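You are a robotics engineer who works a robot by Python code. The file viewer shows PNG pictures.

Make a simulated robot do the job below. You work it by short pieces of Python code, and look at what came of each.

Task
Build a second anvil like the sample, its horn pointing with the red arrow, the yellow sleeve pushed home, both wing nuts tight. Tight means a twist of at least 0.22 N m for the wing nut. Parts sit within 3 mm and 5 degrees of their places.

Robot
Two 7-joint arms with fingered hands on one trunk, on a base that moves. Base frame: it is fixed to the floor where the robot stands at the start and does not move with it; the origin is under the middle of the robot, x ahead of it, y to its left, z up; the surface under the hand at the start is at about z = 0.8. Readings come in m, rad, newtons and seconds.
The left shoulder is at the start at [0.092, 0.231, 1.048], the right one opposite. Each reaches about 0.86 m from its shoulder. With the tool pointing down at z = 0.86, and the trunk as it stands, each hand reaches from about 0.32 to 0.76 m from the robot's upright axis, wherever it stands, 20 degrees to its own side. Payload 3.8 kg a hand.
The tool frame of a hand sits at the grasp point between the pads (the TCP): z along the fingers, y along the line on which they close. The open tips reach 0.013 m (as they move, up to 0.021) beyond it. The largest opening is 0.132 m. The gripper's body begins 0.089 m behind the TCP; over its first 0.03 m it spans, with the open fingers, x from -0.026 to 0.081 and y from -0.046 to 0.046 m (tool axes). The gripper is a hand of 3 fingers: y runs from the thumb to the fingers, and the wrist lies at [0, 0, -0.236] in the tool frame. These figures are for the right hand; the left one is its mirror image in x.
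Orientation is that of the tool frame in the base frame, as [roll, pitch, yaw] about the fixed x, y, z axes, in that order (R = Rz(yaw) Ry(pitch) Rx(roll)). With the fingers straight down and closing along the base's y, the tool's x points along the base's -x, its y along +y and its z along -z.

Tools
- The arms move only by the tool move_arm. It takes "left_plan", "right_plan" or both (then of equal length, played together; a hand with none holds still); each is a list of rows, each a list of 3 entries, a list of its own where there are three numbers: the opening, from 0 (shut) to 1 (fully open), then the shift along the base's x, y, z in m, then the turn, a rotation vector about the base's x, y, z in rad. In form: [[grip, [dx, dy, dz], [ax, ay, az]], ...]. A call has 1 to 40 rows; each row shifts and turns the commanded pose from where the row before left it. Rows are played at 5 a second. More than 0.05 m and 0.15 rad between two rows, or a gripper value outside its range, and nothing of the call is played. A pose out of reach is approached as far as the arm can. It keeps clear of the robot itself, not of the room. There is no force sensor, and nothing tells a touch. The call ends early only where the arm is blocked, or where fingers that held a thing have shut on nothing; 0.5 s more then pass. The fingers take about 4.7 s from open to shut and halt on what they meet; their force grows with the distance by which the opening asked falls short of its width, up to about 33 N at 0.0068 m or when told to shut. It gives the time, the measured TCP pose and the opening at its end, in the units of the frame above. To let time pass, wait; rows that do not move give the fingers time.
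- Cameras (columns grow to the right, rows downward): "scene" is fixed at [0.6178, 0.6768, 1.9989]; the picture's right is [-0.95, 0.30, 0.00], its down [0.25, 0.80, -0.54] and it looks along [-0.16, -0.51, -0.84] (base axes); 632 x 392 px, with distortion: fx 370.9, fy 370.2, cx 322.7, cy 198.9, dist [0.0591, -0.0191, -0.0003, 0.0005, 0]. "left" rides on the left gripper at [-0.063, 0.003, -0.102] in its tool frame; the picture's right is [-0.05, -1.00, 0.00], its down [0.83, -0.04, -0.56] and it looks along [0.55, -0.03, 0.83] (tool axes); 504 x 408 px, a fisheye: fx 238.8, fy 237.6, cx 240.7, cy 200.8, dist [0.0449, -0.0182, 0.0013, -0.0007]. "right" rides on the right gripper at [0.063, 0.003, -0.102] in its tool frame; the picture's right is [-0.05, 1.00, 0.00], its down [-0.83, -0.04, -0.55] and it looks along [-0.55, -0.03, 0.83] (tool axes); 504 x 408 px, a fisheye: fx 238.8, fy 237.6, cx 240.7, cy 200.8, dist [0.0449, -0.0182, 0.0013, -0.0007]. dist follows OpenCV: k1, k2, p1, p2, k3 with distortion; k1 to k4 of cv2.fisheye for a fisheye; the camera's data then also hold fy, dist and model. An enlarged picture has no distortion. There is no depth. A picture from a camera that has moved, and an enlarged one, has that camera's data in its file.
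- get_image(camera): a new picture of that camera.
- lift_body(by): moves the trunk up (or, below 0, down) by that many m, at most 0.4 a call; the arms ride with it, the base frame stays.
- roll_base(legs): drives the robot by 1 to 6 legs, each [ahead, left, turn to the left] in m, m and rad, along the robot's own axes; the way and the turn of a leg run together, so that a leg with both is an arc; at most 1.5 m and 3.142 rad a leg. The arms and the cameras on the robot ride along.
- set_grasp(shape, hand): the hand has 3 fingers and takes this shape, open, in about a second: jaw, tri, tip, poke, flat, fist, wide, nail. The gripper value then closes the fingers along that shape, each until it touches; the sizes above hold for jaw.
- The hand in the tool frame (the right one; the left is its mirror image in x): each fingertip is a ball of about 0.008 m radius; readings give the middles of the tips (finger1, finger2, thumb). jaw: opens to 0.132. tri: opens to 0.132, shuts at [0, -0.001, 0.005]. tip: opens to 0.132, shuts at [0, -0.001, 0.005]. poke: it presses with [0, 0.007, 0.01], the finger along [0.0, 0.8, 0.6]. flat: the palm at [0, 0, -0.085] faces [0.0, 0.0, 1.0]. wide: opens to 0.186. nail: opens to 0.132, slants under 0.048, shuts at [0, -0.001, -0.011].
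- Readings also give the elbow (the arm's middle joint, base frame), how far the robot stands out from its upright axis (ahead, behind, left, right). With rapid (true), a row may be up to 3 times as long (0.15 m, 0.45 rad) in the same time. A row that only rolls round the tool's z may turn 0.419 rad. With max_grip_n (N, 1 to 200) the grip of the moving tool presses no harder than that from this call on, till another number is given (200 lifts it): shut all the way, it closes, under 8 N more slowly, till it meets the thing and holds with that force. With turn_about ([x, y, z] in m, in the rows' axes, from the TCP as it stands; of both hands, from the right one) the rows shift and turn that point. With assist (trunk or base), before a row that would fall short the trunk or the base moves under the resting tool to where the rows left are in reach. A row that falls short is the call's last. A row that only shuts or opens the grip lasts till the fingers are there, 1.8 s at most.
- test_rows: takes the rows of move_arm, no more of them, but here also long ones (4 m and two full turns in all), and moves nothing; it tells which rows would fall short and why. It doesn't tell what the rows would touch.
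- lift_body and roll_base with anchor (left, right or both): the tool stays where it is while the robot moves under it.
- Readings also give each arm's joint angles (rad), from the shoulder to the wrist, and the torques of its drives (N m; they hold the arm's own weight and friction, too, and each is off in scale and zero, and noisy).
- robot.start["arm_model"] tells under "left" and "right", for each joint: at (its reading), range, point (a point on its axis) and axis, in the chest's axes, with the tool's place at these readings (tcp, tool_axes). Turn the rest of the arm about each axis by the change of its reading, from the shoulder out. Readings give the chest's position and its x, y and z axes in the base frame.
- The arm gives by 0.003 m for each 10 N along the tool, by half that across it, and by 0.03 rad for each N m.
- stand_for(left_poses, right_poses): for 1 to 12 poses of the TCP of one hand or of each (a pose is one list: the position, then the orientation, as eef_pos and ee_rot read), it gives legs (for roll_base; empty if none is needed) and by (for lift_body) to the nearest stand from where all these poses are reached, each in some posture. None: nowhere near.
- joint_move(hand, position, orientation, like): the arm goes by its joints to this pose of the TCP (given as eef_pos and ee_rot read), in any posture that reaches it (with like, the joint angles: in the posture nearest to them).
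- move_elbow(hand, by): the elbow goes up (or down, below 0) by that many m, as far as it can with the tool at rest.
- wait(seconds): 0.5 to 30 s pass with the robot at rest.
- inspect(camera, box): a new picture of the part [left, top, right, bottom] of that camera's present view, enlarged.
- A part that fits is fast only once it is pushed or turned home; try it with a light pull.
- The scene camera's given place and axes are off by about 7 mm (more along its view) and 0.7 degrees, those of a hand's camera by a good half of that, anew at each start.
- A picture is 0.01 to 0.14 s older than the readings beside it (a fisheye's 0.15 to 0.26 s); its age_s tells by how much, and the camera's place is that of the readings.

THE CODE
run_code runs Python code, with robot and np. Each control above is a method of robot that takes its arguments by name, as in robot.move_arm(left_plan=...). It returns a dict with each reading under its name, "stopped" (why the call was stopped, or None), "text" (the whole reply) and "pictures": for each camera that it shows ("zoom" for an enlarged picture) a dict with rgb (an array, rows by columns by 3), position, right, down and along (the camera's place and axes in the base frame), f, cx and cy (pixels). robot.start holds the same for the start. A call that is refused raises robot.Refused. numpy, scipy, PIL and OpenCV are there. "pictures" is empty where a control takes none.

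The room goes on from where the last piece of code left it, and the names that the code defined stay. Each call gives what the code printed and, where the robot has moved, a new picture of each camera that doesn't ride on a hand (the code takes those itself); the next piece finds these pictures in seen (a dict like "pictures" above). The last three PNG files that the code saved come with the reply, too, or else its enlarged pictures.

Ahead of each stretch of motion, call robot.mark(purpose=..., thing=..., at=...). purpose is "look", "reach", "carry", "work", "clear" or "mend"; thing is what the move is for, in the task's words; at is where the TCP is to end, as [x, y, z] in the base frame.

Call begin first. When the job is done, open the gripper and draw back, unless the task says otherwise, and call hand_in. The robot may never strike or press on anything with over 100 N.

Request:
begin()

```text
The code runs in /workdir/runs/start0.
clock: 0.0
left_eef_pos: [0.3776, 0.2249, 1.1344]
left_ee_rot: [3.141, 0.001, -3.141]
left_width: 0.132
left_shape: jaw
left_fingertips: [[-0.0118, 0.0739, 0.0048], [0.0126, 0.0738, 0.0049], [0.0005, -0.0755, 0.0038]]
left_joint angles: [2.85, 1.438, -1.45, 1.81, -0.82, 2.011, -0.435]
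left_joint torques: [8.51, -2.87, 4.68, -2.99, -0.04, -0.08, -0.02]
left_elbow: [0.2479, 0.4554, 1.2271]
right_eef_pos: [0.4352, -0.0643, 1.1238]
right_ee_rot: [-3.141, 0.002, 3.14]
right_width: 0.1319
right_shape: jaw
right_fingertips: [[0.0116, 0.0741, 0.0048], [-0.0119, 0.0741, 0.0049], [0.0, -0.0752, 0.0042]]
right_joint angles: [2.601, 0.915, -1.15, 1.506, 2.129, -2.011, -0.213]
right_joint torques: [13.93, 3.13, 5.65, -2.13, -0.03, 0.15, -0.02]
right_elbow: [0.354, -0.3158, 1.2176]
trunk travel left (down, up): [-0.328, 0.153]
robot x, y, heading: [0.0022, -0.0033, 0.0]
stands out: [0.478, 0.283, 0.519, 0.387]
chest position: [0.0506, 0.0002, 1.0282]
chest axes: [[0.8598, 0.0, -0.5107], [0.0, 1.0, 0.0], [0.5107, 0.0, 0.8598]]
at 0 s; pictures: scene
```

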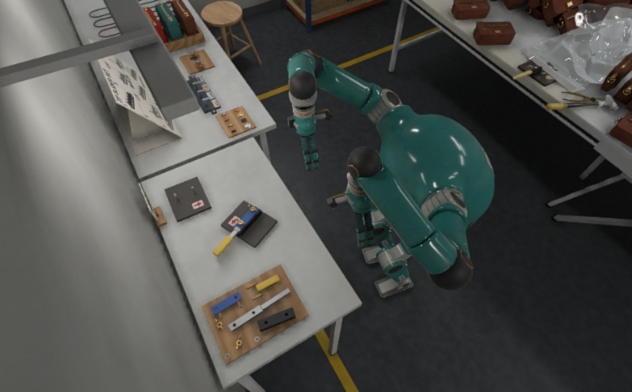

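```python
from PIL import Image
print(robot.start.keys())
print(robot.start['arm_model'])
def sv(p,name):
    Image.fromarray(np.asarray(p['rgb']).astype(np.uint8)).save(name)
Z={}
for n,b in dict(tray=[195,255,320,370],sample=[205,190,290,265],base=[150,165,225,230]).items():
    r=robot.inspect(camera='scene',box=b)
    p=r['pictures']['zoom'];Z[n]=p
    print(n,p['rgb'].shape,{k:v for k,v in p.items() if k!='rgb'})
    sv(p,n+'.png')
print(r['text'])
```

```text
dict_keys(['stopped', 'text', 'clock', 'left_eef_pos', 'left_ee_rot', 'left_width', 'left_shape', 'left_fingertips', 'left_joint angles', 'left_joint torques', 'left_elbow', 'right_eef_pos', 'right_ee_rot', 'right_width', 'right_shape', 'right_fingertips', 'right_joint angles', 'right_joint torques', 'right_elbow', 'trunk travel left (down, up)', 'robot x, y, heading', 'stands out', 'chest position', 'chest axes', 'pictures', 'arm_model'])
{'left': {'at': [2.85047, 1.43833, -1.44967, 1.80903, -0.82118, 2.00992, -0.43406], 'range': [[-1.15192, 2.96706], [-0.40143, 2.56563], [-2.56563, 2.56563], [0.03491, 2.51327], [-2.86234, 2.86234], [-2.00713, 2.00713], [-3.00197, 3.00197]], 'point': [[0.02, 0.1739, 0.0], [0.0259, 0.2311, 0.0382], [0.0375, 0.3035, 0.1012], [0.0689, 0.4529, 0.27], [0.0838, 0.3916, 0.3473], [0.1062, 0.2255, 0.4607], [0.1343, 0.2255, 0.4134]], 'axis': [[0.0, -0.9553, -0.2955], [-0.9579, -0.0848, 0.2742], [-0.1203, -0.7488, -0.6518], [0.9824, 0.0048, -0.1868], [-0.1105, 0.8208, -0.5604], [0.7796, 0.4213, 0.4633], [-0.5109, 0.0001, 0.8596]], 'slides': [False, False, False, False, False, False, False], 'tcp': [0.227, 0.2255, 0.2575], 'tool_axes': [[-0.8596, -0.0008, -0.5109], [-0.0006, 1.0, -0.0005], [0.5109, -0.0001, -0.8596]]}, 'right': {'at': [2.60002, 0.91368, -1.14965, 1.50639, 2.12913, -2.0101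, -0.21345], 'range': [[-1.15192, 2.96706], [-0.40143, 2.56563], [-2.56563, 2.56563], [0.03491, 2.51327], [-2.86234, 2.86234], [-2.00713, 2.00713], [-3.00197, 3.00197]], 'point': [[0.02, -0.1739, 0.0], [0.0305, -0.2317, 0.0362], [0.0713, -0.2649, 0.1174], [0.164, -0.3155, 0.319], [0.1717, -0.2431, 0.3872], [0.1611, -0.0642, 0.4811], [0.1893, -0.0642, 0.4339]], 'axis': [[0.0, -0.9553, 0.2955], [0.8569, -0.1523, -0.4925], [0.4214, -0.3432, 0.8394], [-0.9034, -0.2399, 0.3555], [-0.0521, 0.8842, 0.4643], [0.8396, -0.213, 0.4997], [0.5115, 0.0004, -0.8593]], 'slides': [False, False, False, False, False, False, False], 'tcp': [0.282, -0.0641, 0.2781], 'tool_axes': [[-0.8593, 0.0012, -0.5115], [0.0008, 1.0, 0.0009], [0.5115, 0.0004, -0.8593]]}}
tray (389, 632, 3) {'position': array([0.6178, 0.6768, 1.9989]), 'right': array([-0.9543,  0.2989,  0.    ]), 'down': array([ 0.2519,  0.8042, -0.5383]), 'along': array([-0.1609, -0.5137, -0.8428]), 'f': 1269.9, 'cx': 537.6, 'cy': -191.1, 'age_s': 0.092}
sample (389, 632, 3) {'position': array([0.6178, 0.6768, 1.9989]), 'right': array([-0.9543,  0.2989,  0.    ]), 'down': array([ 0.2519,  0.8042, -0.5383]), 'along': array([-0.1609, -0.5137, -0.8428]), 'f': 1926.0, 'cx': 704.7, 'cy': 46.0, 'age_s': 0.092}
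base (389, 632, 3) {'position': array([0.6178, 0.6768, 1.9989]), 'right': array([-0.9543,  0.2989,  0.    ]), 'down': array([ 0.2519,  0.8042, -0.5383]), 'along': array([-0.1609, -0.5137, -0.8428]), 'f': 2225.5, 'cx': 1120.2, 'cy': 202.8, 'age_s': 0.092}
6.00 times; it has an f, cx and cy of its own
at 0 s; pictures: tray.png, sample.png, base.png
```

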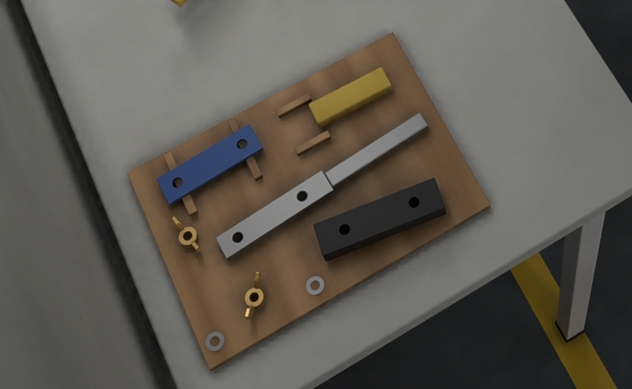

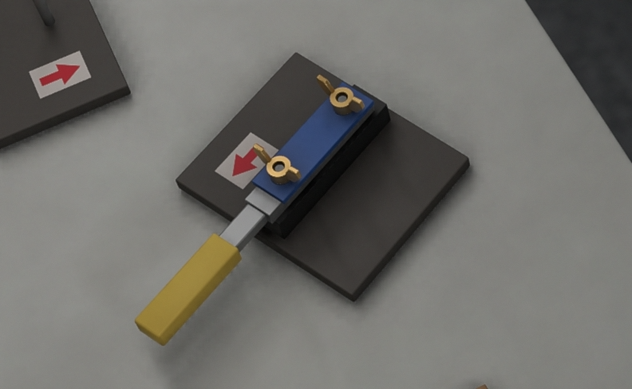

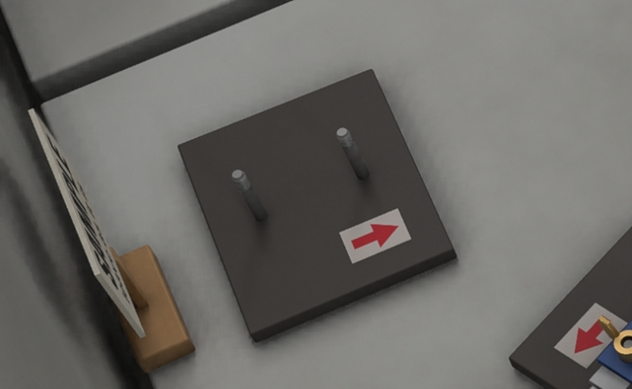

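```python
for c in ['left','right']:
    r=robot.get_image(camera=c)
    p=r['pictures'][c];Z[c]=p
    print(c,p['rgb'].shape,{k:v for k,v in p.items() if k!='rgb'})
    Image.fromarray(p['rgb']).resize((1008,816),Image.LANCZOS).save(c+'.png')
print({k:v for k,v in robot.start['pictures']['scene'].items() if k!='rgb'})
Image.fromarray(robot.start['pictures']['scene']['rgb']).resize((1264,784),Image.LANCZOS).save('s.png')
```

```text
left (408, 504, 3) {'position': array([0.4406, 0.2278, 1.2357]), 'right': array([ 5.250e-02, -9.986e-01,  1.000e-04]), 'down': array([-0.8303, -0.0437,  0.5556]), 'along': array([-0.5548, -0.0292, -0.8315]), 'f': 238.8, 'cx': 240.7, 'cy': 200.8, 'fy': 237.6, 'dist': array([ 0.0449, -0.0182,  0.0013, -0.0007]), 'model': 'fisheye', 'age_s': 0.163}
right (408, 504, 3) {'position': array([ 0.3727, -0.0602,  1.2263]), 'right': array([0.0528, 0.9986, 0.0015]), 'down': array([ 0.8308, -0.0449,  0.5548]), 'along': array([ 0.554 , -0.0281, -0.832 ]), 'f': 238.8, 'cx': 240.7, 'cy': 200.8, 'fy': 237.6, 'dist': array([ 0.0449, -0.0182,  0.0013, -0.0007]), 'model': 'fisheye', 'age_s': 0.219}
{'position': array([0.6178, 0.6768, 1.9989]), 'right': array([-0.9543,  0.2989,  0.    ]), 'down': array([ 0.2519,  0.8042, -0.5383]), 'along': array([-0.1609, -0.5137, -0.8428]), 'f': 370.9, 'cx': 322.7, 'cy': 198.9, 'fy': 370.2, 'dist': array([ 0.0591, -0.0191, -0.0003,  0.0005,  0.    ]), 'model': 'radial', 'age_s': 0.092}
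at 0 s; pictures: left.png, right.png, s.png
```

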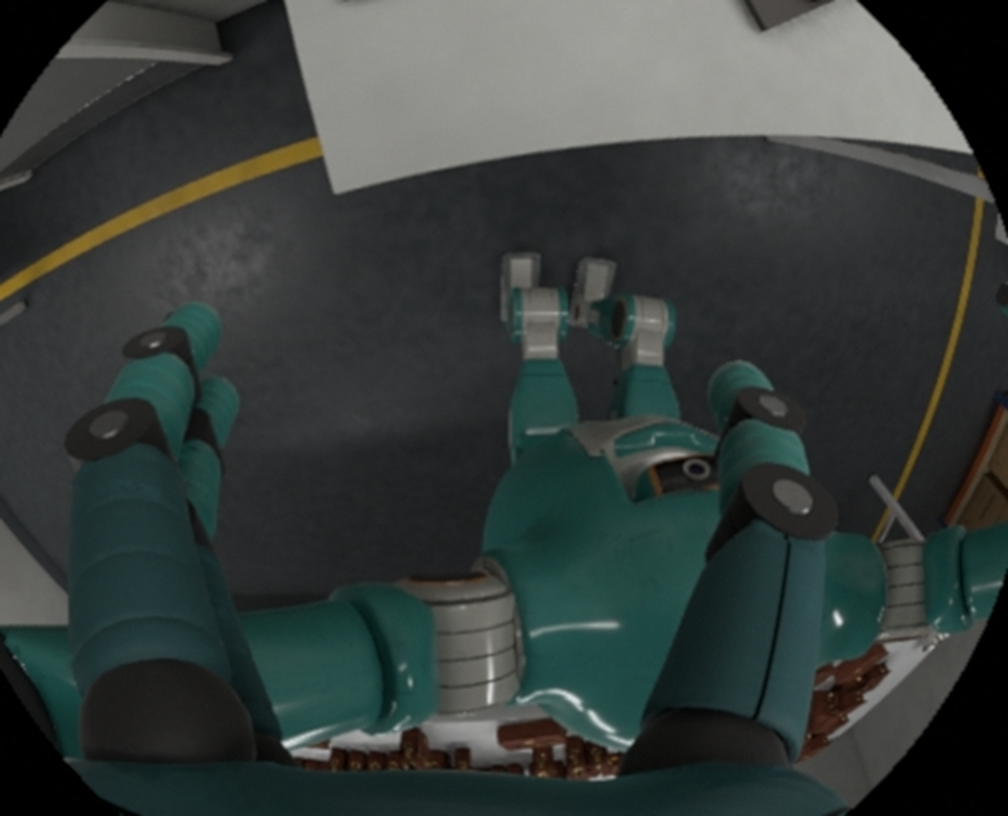

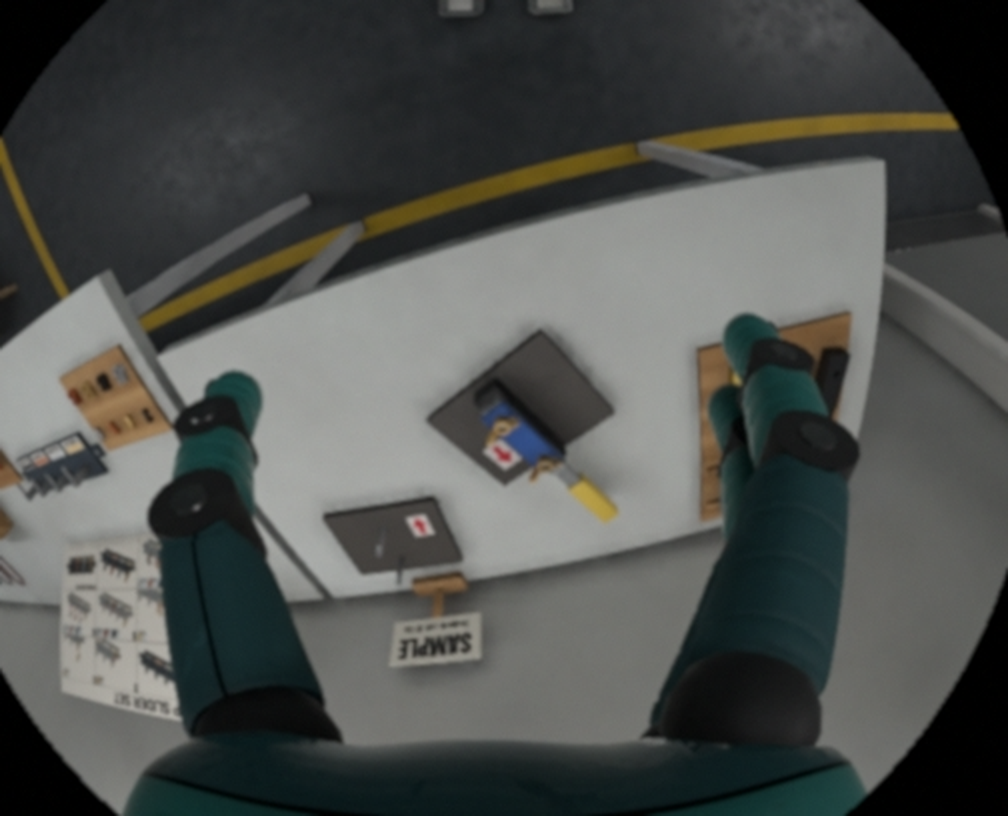

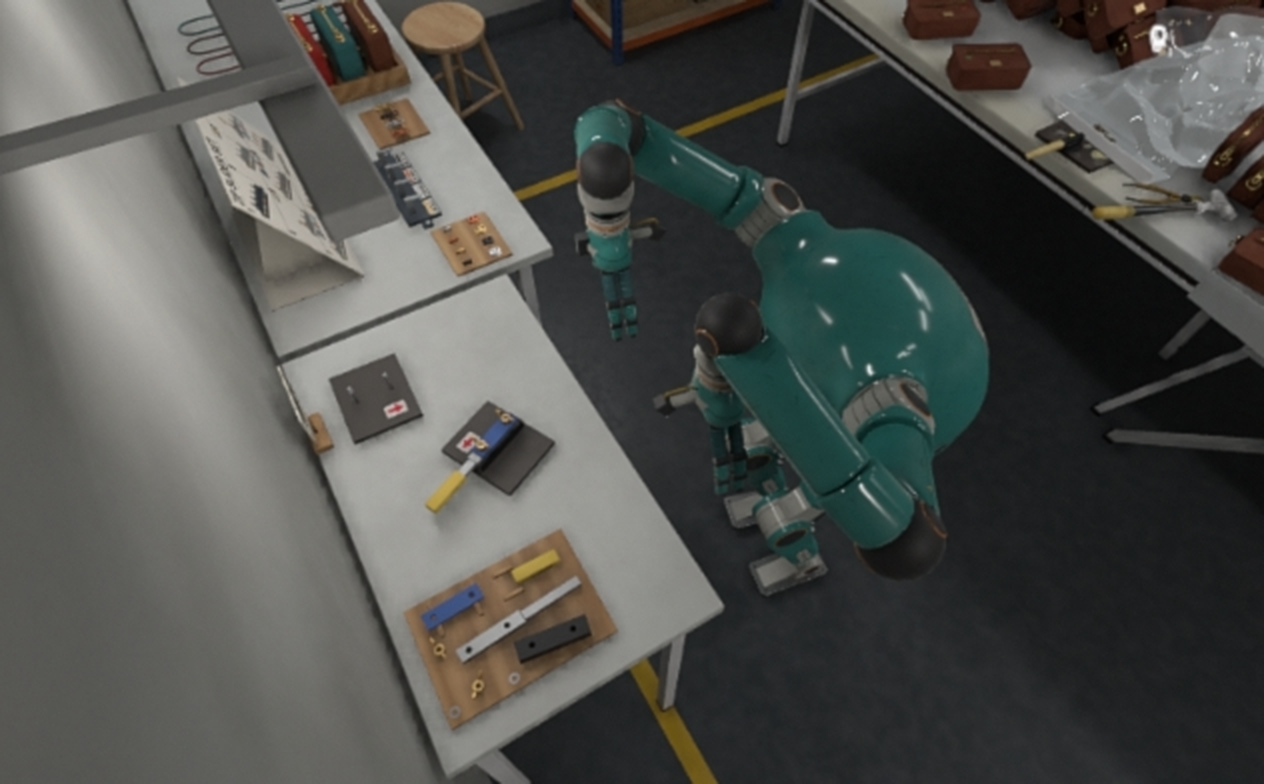

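```python
for n,b in dict(rsample=[205,155,320,270],rbase=[155,235,245,305],rcard=[185,290,250,345]).items():
    r=robot.inspect(camera='right',box=b)
    p=r['pictures']['zoom'];Z[n]=p
    print(n,p['rgb'].shape,{k:v for k,v in p.items() if k!='rgb'})
    im=Image.fromarray(p['rgb']).resize((1008,816),Image.LANCZOS)
    if n=='rcard': im=im.rotate(180)
    im.save(n+'.png')
```

```text
rsample (504, 504, 3) {'position': array([ 0.3727, -0.0602,  1.2263]), 'right': array([0.0528, 0.9986, 0.0015]), 'down': array([ 0.8308, -0.0449,  0.5548]), 'along': array([ 0.554 , -0.0281, -0.832 ]), 'f': 987.0, 'cx': 154.1, 'cy': 198.9, 'age_s': 0.219}
rbase (504, 504, 3) {'position': array([ 0.3727, -0.0602,  1.2263]), 'right': array([0.0528, 0.9986, 0.0015]), 'down': array([ 0.8308, -0.0449,  0.5548]), 'along': array([ 0.554 , -0.0281, -0.832 ]), 'f': 1211.1, 'cx': 480.7, 'cy': -129.7, 'age_s': 0.219}
rcard (504, 504, 3) {'position': array([ 0.3727, -0.0602,  1.2263]), 'right': array([0.0528, 0.9986, 0.0015]), 'down': array([ 0.8308, -0.0449,  0.5548]), 'along': array([ 0.554 , -0.0281, -0.832 ]), 'f': 1617.5, 'cx': 432.6, 'cy': -627.4, 'age_s': 0.219}
at 0 s; pictures: rsample.png, rbase.png, rcard.png
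```

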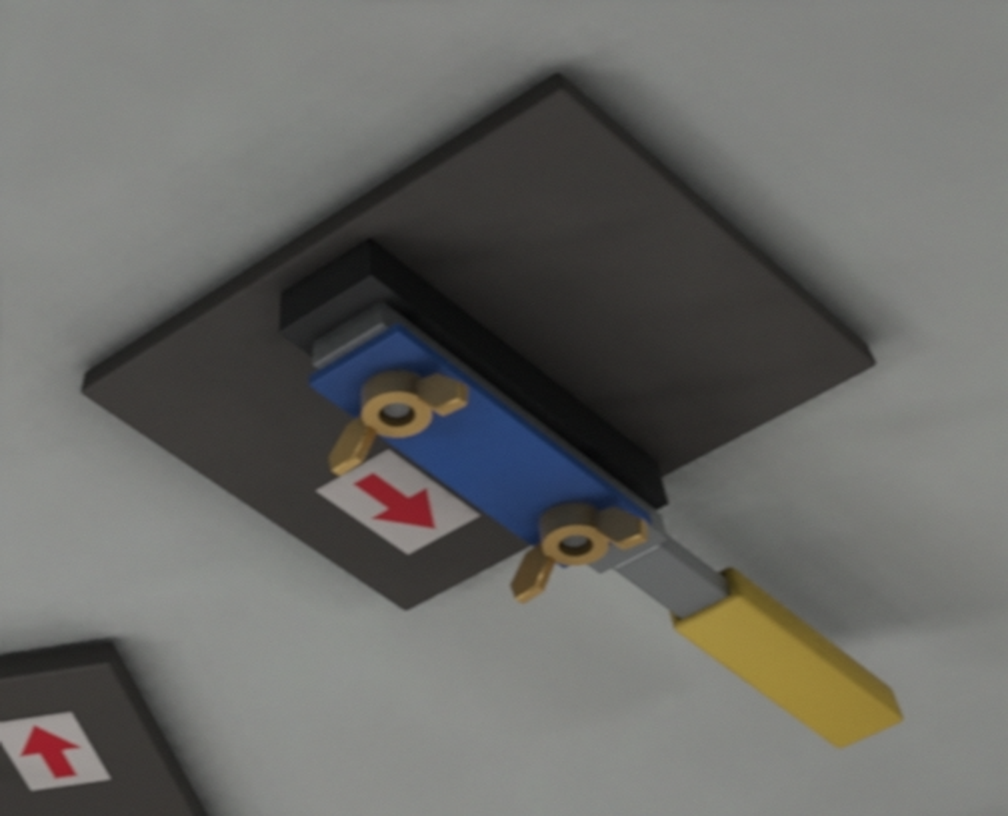

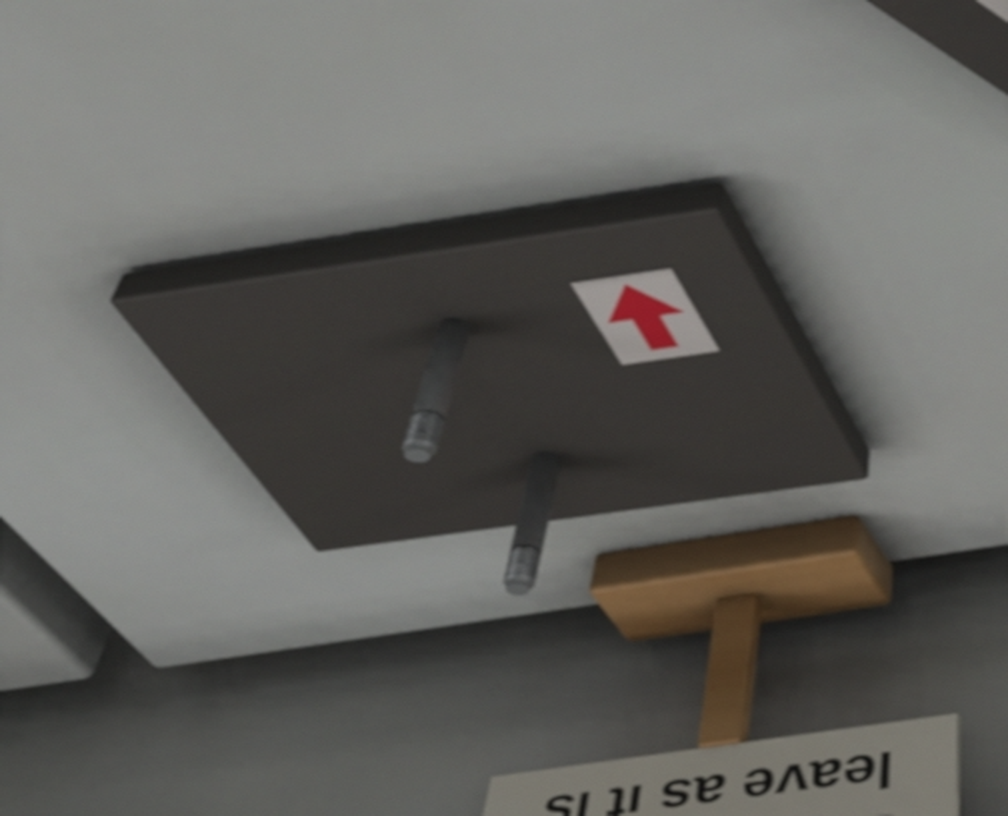

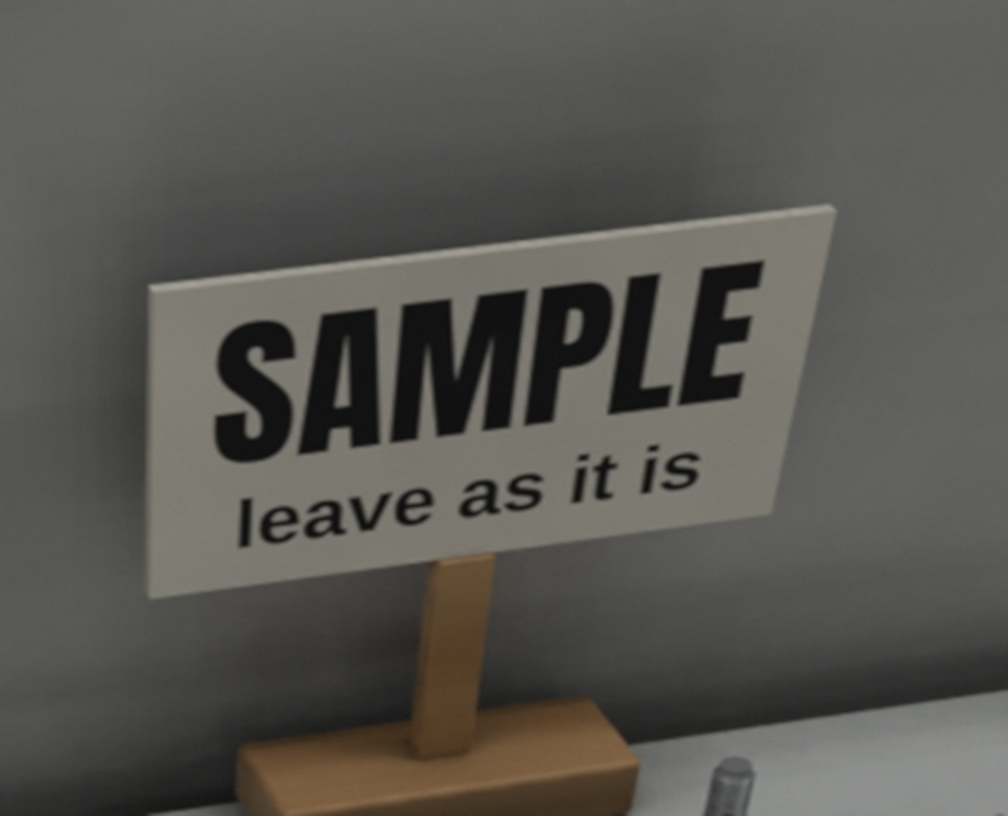

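```python
import cv2
from scipy.spatial.transform import Rotation as Rot
from PIL import ImageDraw
def show(p,name,s=2,gamma=1.0,grid=True,crop=None):
    a=np.asarray(p['rgb']).astype(np.float32)/255
    a=(np.clip(a,0,1)**gamma*255).astype(np.uint8)
    x0,y0=0,0
    if crop is not None:
        x0,y0,x1,y1=crop; a=a[y0:y1,x0:x1]
    im=Image.fromarray(a).resize((int(a.shape[1]*s),int(a.shape[0]*s)),Image.BICUBIC)
    im.save(name+'.png'); return im
def zoom(cam,box,name,s=2,gamma=1.0):
    r=robot.inspect(camera=cam,box=[int(v) for v in box])
    p=r['pictures']['zoom'];Z[name]=p
    show(p,name,s,gamma)
    return p
zoom('right',[232,185,272,225],'a',gamma=0.6)
zoom('right',[255,210,315,270],'b',gamma=0.6)
zoom('scene',[225,200,275,240],'c',gamma=0.6)
for n in 'abc': print(Z[n]['rgb'].shape,Z[n]['f'])
```

```text
(504, 504, 3) 1880.1
(504, 504, 3) 1872.7
(389, 632, 3) 3614.7
at 0 s; pictures: a.png, b.png, c.png
```

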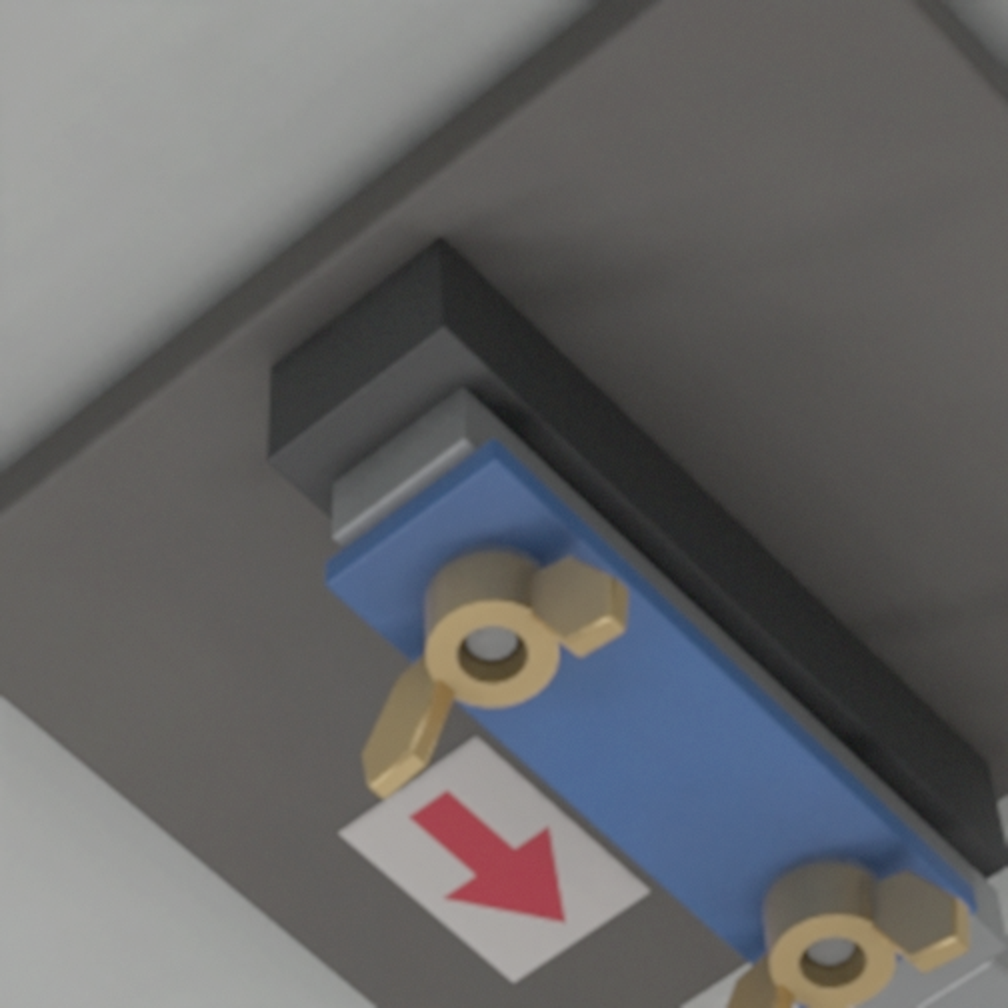

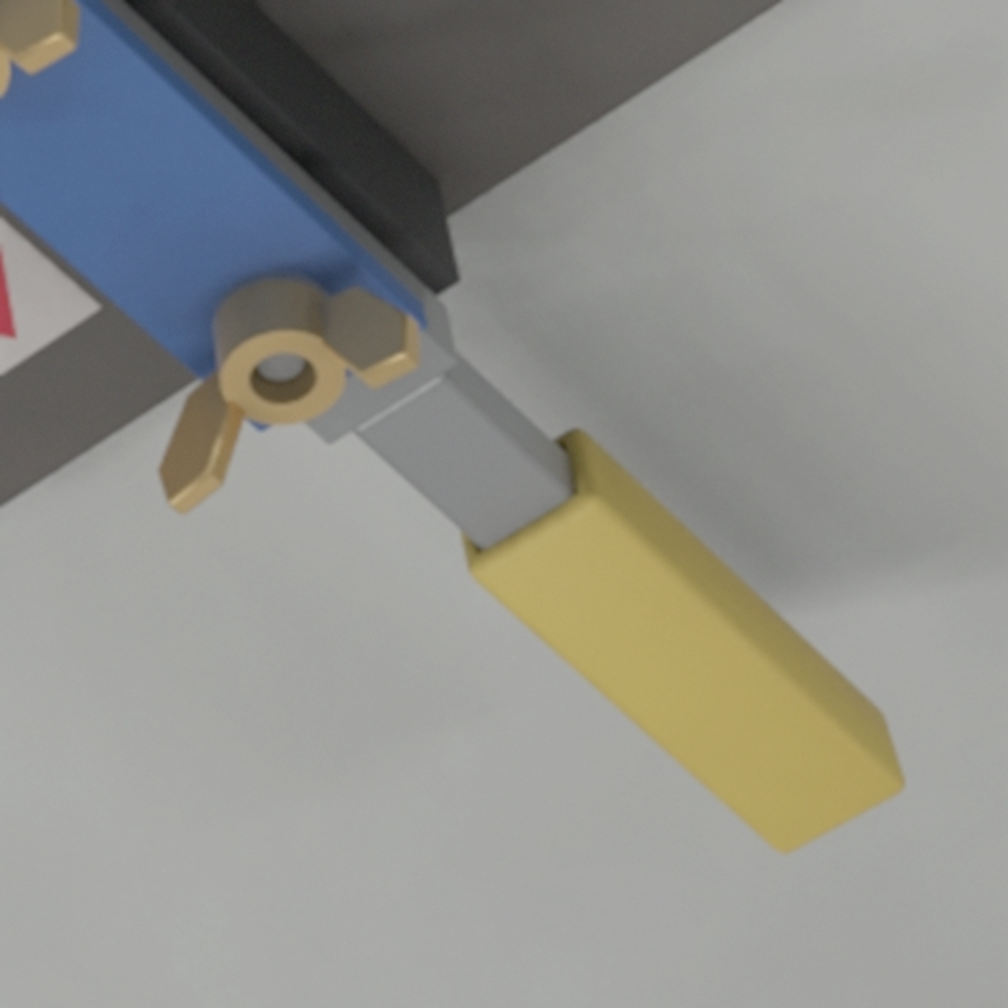

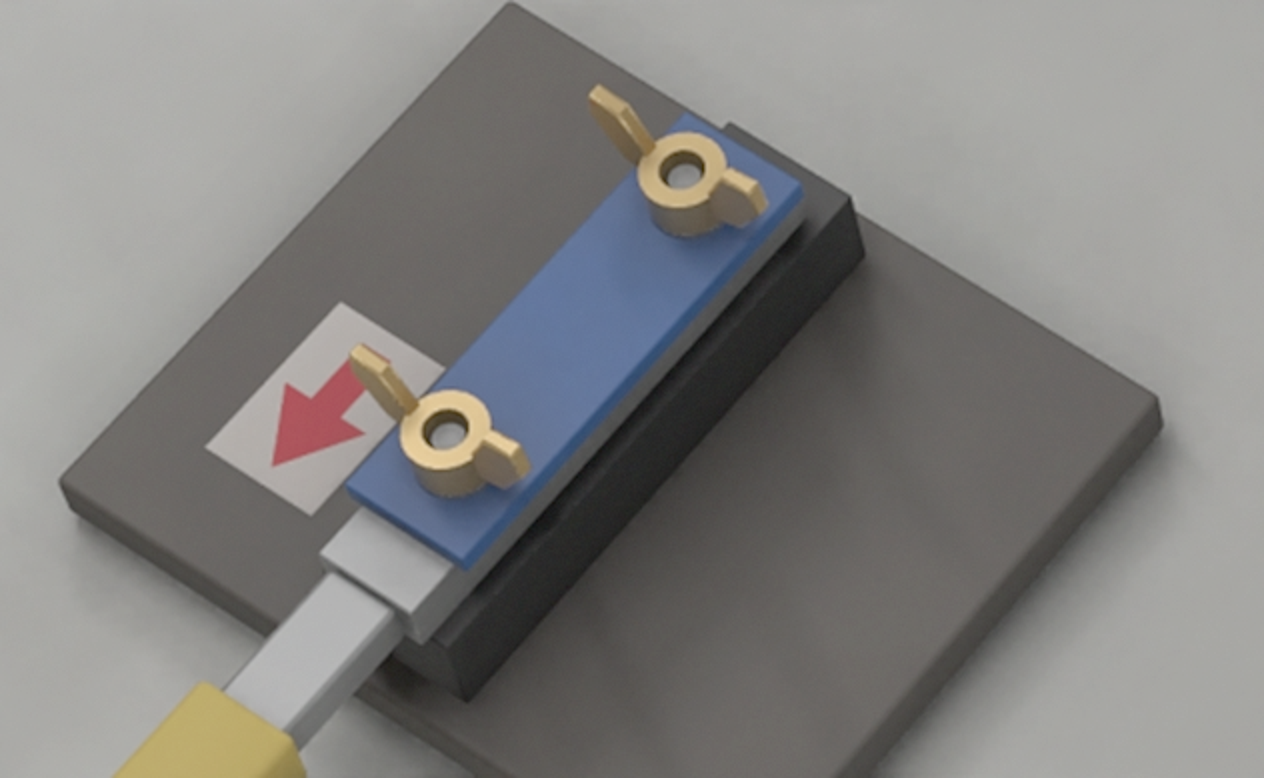

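```python
zoom('scene',[203,285,255,335],'t1',gamma=0.7)
zoom('scene',[240,265,300,305],'t2',gamma=0.7)
zoom('scene',[215,318,270,365],'t3',gamma=0.7)
for n in ['t1','t2','t3']: print(Z[n]['rgb'].shape,Z[n]['f'])
```

```text
(389, 632, 3) 2909.4
(389, 632, 3) 3622.0
(389, 632, 3) 3111.8
at 0 s; pictures: t1.png, t2.png, t3.png
```

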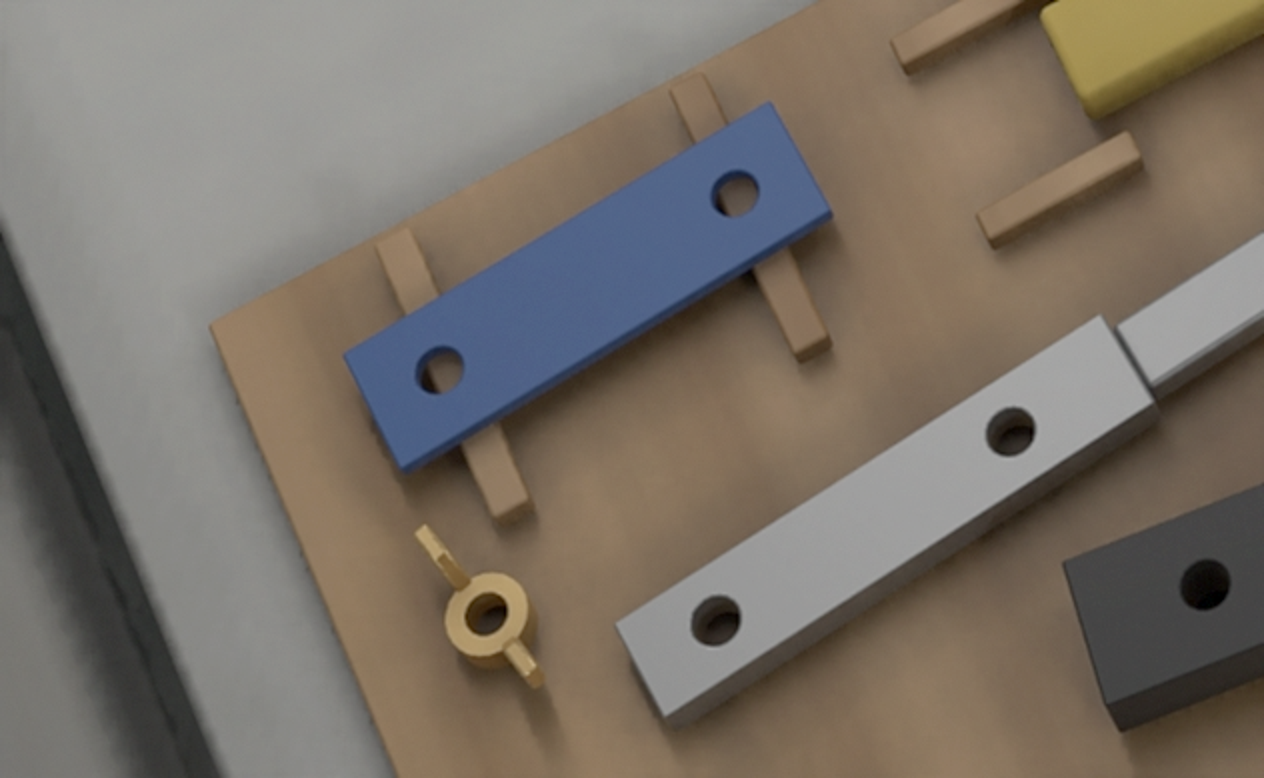

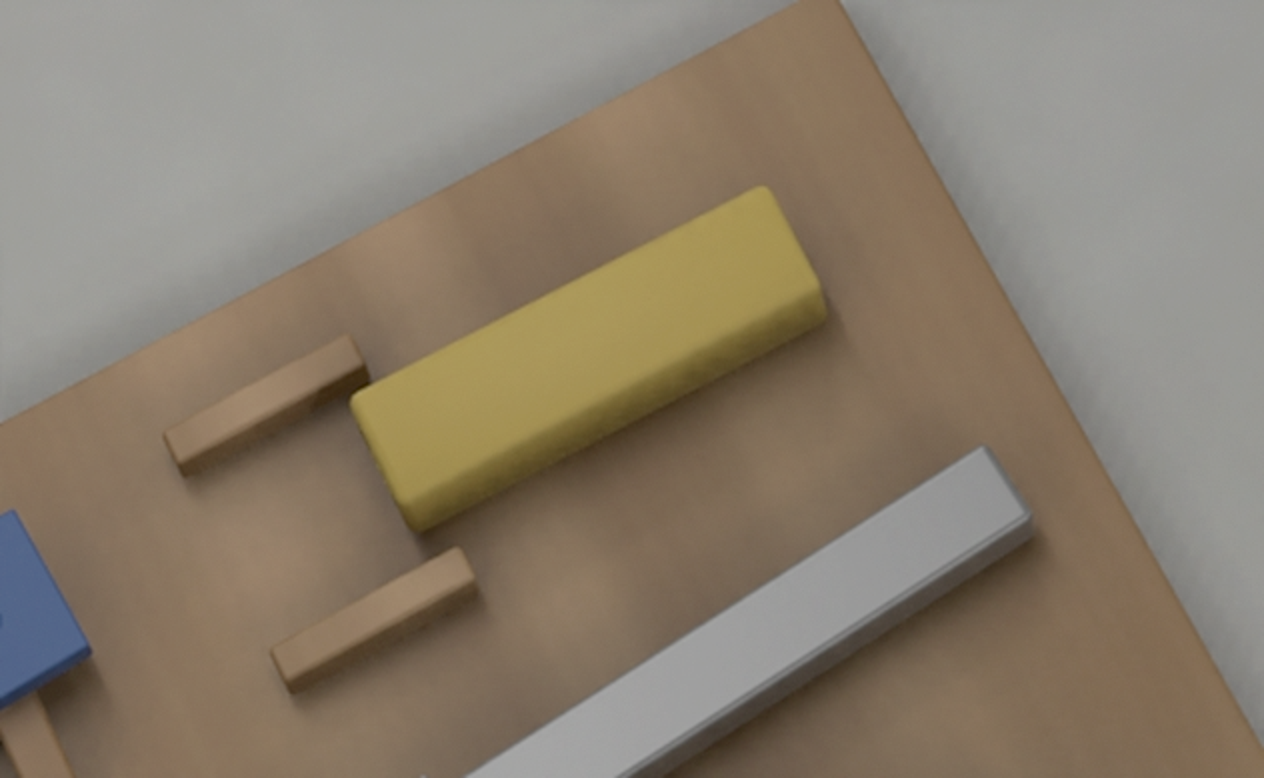

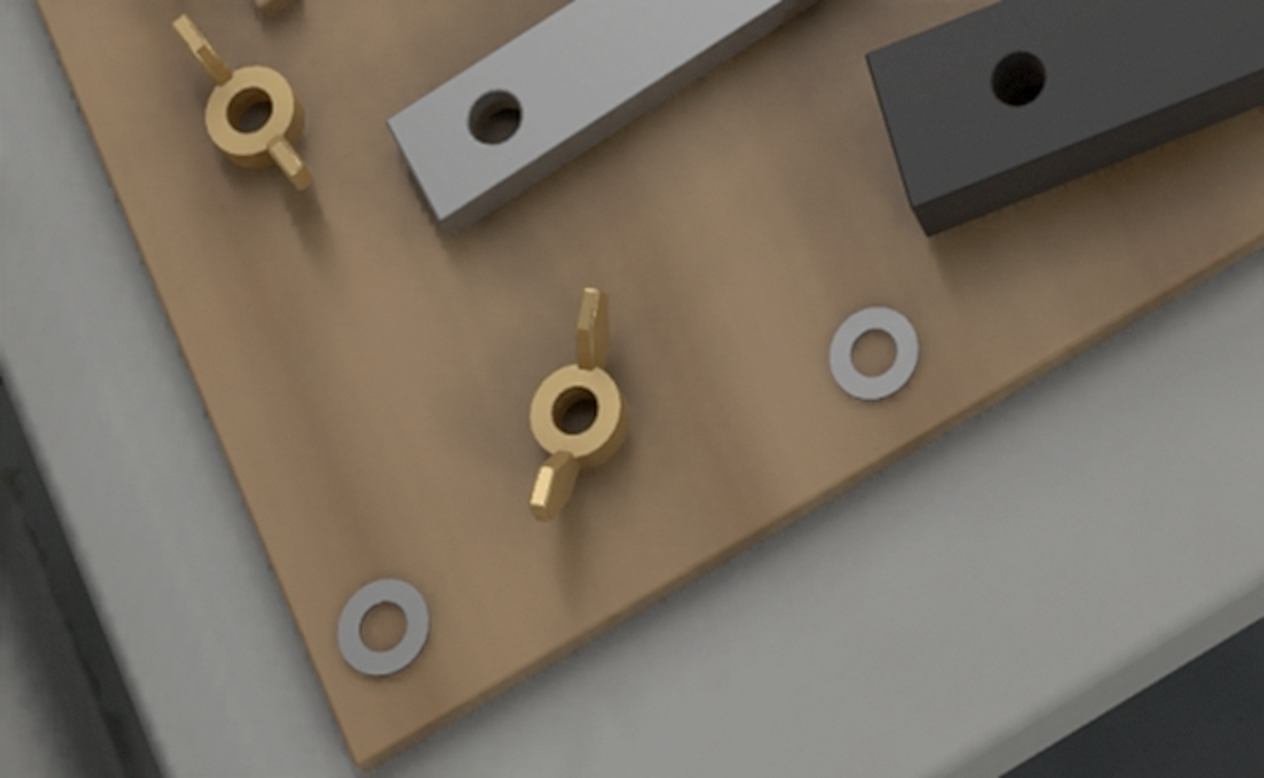

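```python
zoom('scene',[250,298,305,338],'t4',gamma=0.55)
zoom('scene',[222,282,298,336],'t5',gamma=0.7)
zoom('scene',[160,175,218,223],'b1',gamma=0.55)
for n in ['t4','t5','b1']: print(Z[n]['rgb'].shape,Z[n]['f'])
```

```text
(389, 632, 3) 3644.1
(389, 632, 3) 2694.7
(389, 632, 3) 3017.3
at 0 s; pictures: t4.png, t5.png, b1.png
```

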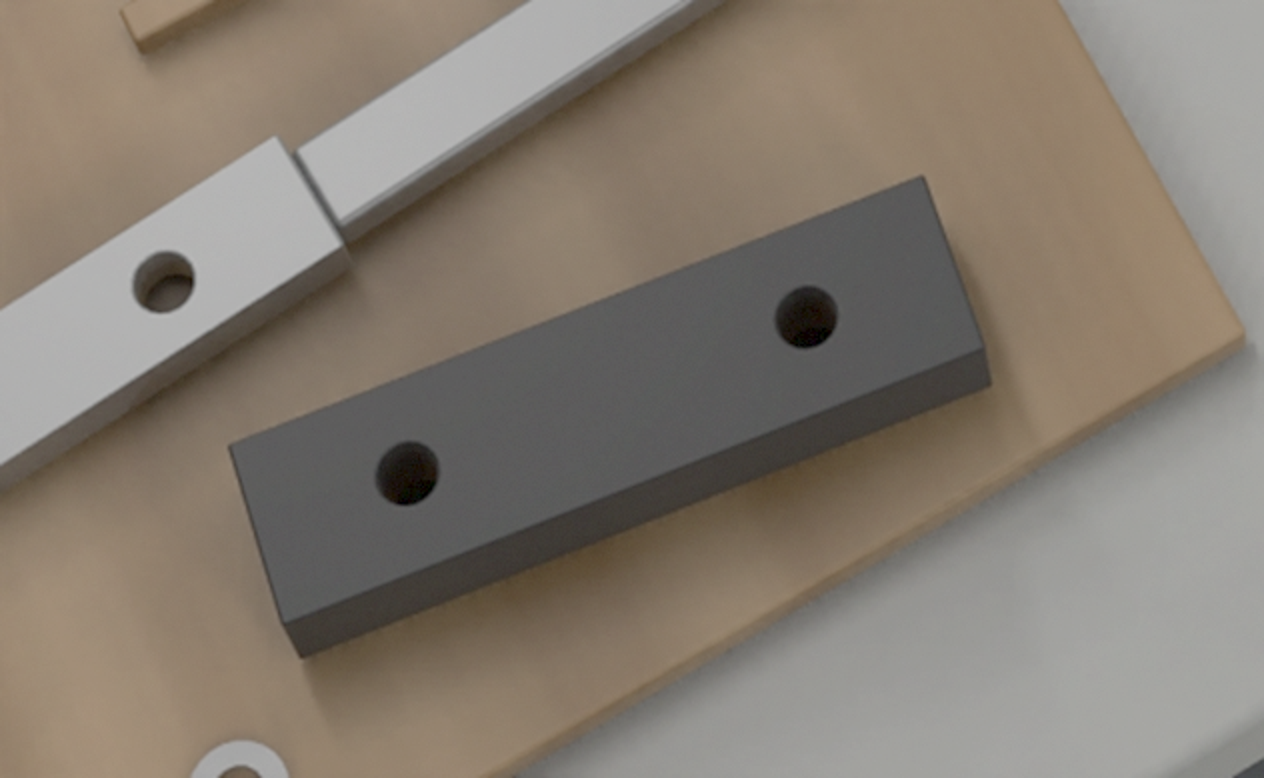

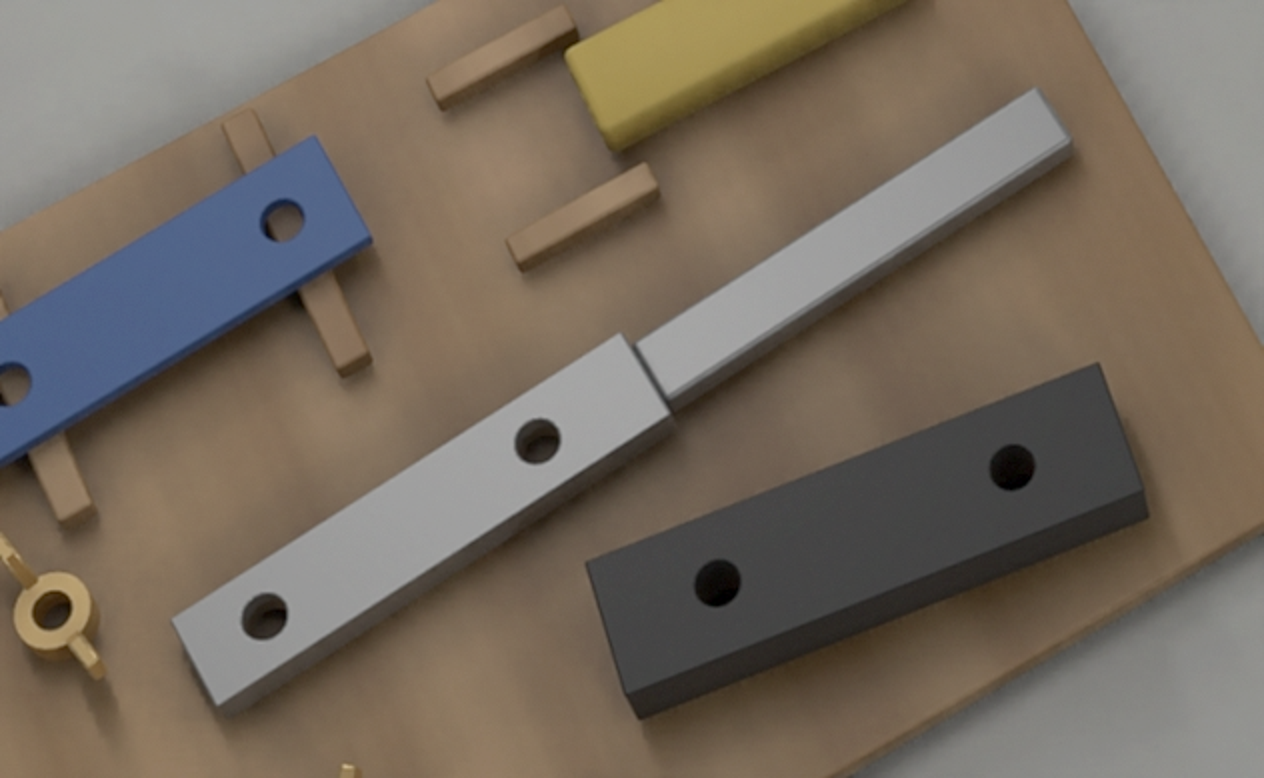

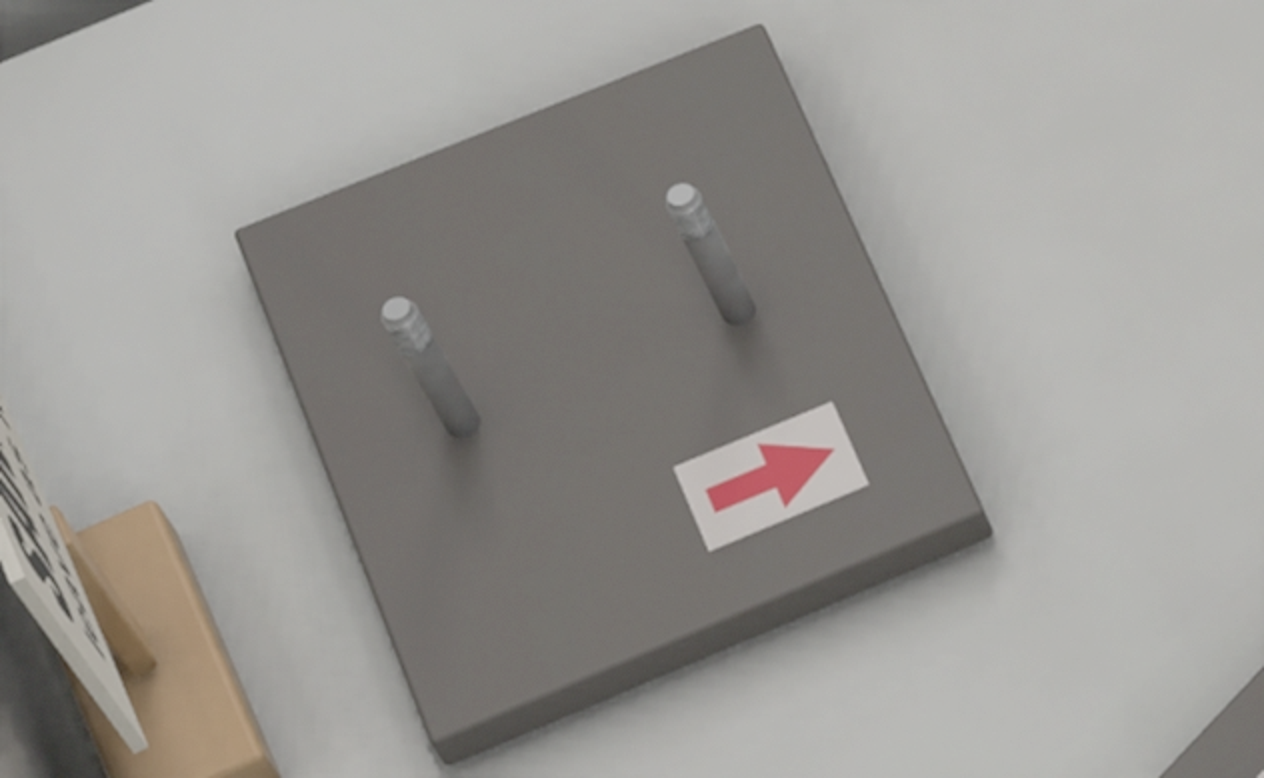

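```python
def ray(p,u,v):
    if p.get('model')=='fisheye':
        K=np.array([[p['f'],0,p['cx']],[0,p['fy'],p['cy']],[0,0,1]])
        x,y=cv2.fisheye.undistortPoints(np.array([[[u,v]]],float),K,np.array(p['dist'],float))[0,0]
    elif 'dist' in p:
        K=np.array([[p['f'],0,p['cx']],[0,p['fy'],p['cy']],[0,0,1]])
        x,y=cv2.undistortPoints(np.array([[[u,v]]],float),K,np.array(p['dist'],float))[0,0]
    else:
        x=(u-p['cx'])/p['f'];y=(v-p['cy'])/p['f']
    d=x*np.array(p['right'])+y*np.array(p['down'])+np.array(p['along'])
    return np.array(p['position'],float),d/np.linalg.norm(d)
def onz(p,u,v,z):
    o,d=ray(p,u,v);return o+d*(z-o[2])/d[2]
def tri(rays):
    A=np.zeros((3,3));b=np.zeros(3)
    for o,d in rays:
        M=np.eye(3)-np.outer(d,d);A+=M;b+=M@o
    x=np.linalg.solve(A,b)
    return x,[float(np.linalg.norm(np.cross(x-o,d))) for o,d in rays]
np.set_printoptions(precision=4,suppress=True,linewidth=150)
k=504/816
pairs={'c--':((761,24),(112,298)),'c-+':((985,510),(718,208)),'c++':((440,742),(867,475)),'c+-':((236,234),(318,550)),
'near top':((682,196),(418,452)),'far top':((397,310),(518,586)),'near base':((739,311),(455,326)),'far base':((463,424),(545,460)),
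'l1':((833,402),(571,283)),'l2':((869,484),(672,268)),'l3':((709,551),(720,350)),'l4':((674,467),(622,365))}
for n,(a,b) in pairs.items():
    print(n,*tri([ray(Z['b1'],a[0]/2,a[1]/2),ray(Z['rbase'],b[0]/2,b[1]*k)]))
print('sample')
pairs={'blue r1':((803,188),(497,458)),'nut r':((682,171),(493,653)),'nut f':((446,430),(832,958)),'blk top':((850,197),(443,328)),'blk bot':((864,256),(441,240)),
'l1':((341,302),(338,832)),'l2':((206,447),(514,983)),'l3':((311,514),(650,890))}
for n,(a,b) in pairs.items():
    print(n,*tri([ray(Z['c'],a[0]/2,a[1]/2),ray(Z['a'],b[0]/2,b[1]/2)]))
```

```text
c-- [ 0.831  -0.2983  0.806 ] [0.0001896239605421614, 0.00018962396054199182]
c-+ [ 0.7986 -0.1414  0.8077] [0.0003751598539236059, 0.0003751598539236333]
c++ [ 0.9242 -0.1151  0.8092] [0.0009994326233586947, 0.0009994326233589406]
c+- [ 0.9575 -0.2714  0.8079] [0.0005862787671532032, 0.0005862787671534085]
near top [ 0.8455 -0.214   0.8557] [0.00020798828547393091, 0.0002079882854739567]
far top [ 0.9105 -0.2004  0.8565] [0.0006929771919352412, 0.0006929771919355023]
near base [ 0.846  -0.2136  0.8083] [0.00035587321338496534, 0.0003558732133849989]
far base [ 0.9111 -0.2002  0.8092] [0.0004335672802323501, 0.00043356728023237104]
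l1 [ 0.8282 -0.1814  0.8083] [0.0003099269884454161, 0.00030992698844551893]
l2 [ 0.823  -0.1557  0.8086] [0.0006354489450637499, 0.0006354489450636149]
l3 [ 0.8604 -0.1479  0.8091] [0.0008383844347927448, 0.000838384434792734]
l4 [ 0.8655 -0.1735  0.8092] [0.0005016931170006482, 0.0005016931170005475]
sample
blue r1 [ 0.6317 -0.0521  0.8437] [4.8679889980324015e-06, 4.867988997729119e-06]
nut r [ 0.6519 -0.0538  0.8569] [0.0002519173562895172, 0.0002519173562893981]
nut f [ 0.7031 -0.0116  0.8583] [0.0007197490764152009, 0.0007197490764153238]
blk top [ 0.6237 -0.0581  0.8264] [0.00030983479055948267, 0.00030983479055938373]
blk bot [ 0.6239 -0.0579  0.8047] [0.0004892449849756863, 0.0004892449849757663]
l1 [ 0.721  -0.0763  0.8068] [0.0005188395256379497, 0.0005188395256381448]
l2 [ 0.7506 -0.0519  0.8079] [0.0007147014907643562, 0.0007147014907641801]
l3 [ 0.7341 -0.0318  0.8077] [0.0009667002287865727, 0.0009667002287864939]
at 0 s; pictures: none, as the robot has not moved
```

```python
def zoomavg(cam,box,name,n=4,s=2,gamma=1.0,crop=None):
    acc=[]
    for i in range(n):
        p=robot.inspect(camera=cam,box=[int(v) for v in box])['pictures']['zoom']
        acc.append(p['rgb'].astype(np.float32))
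    p=dict(p);p['rgb']=np.mean(acc,0);Z[name]=p
    show(p,name,s,gamma,crop=crop);return p
p=zoomavg('right',[238,195,260,220],'a2',gamma=0.6);print(p['f'])
p=zoomavg('scene',[243,203,263,215],'c2',gamma=0.6);print(p['f'])
p=zoomavg('scene',[230,219,254,237],'c3',gamma=0.6);print(p['f'])
```

```text
1880.1
5866.5
5866.5
at 0 s; pictures: a2.png, c2.png, c3.png
```

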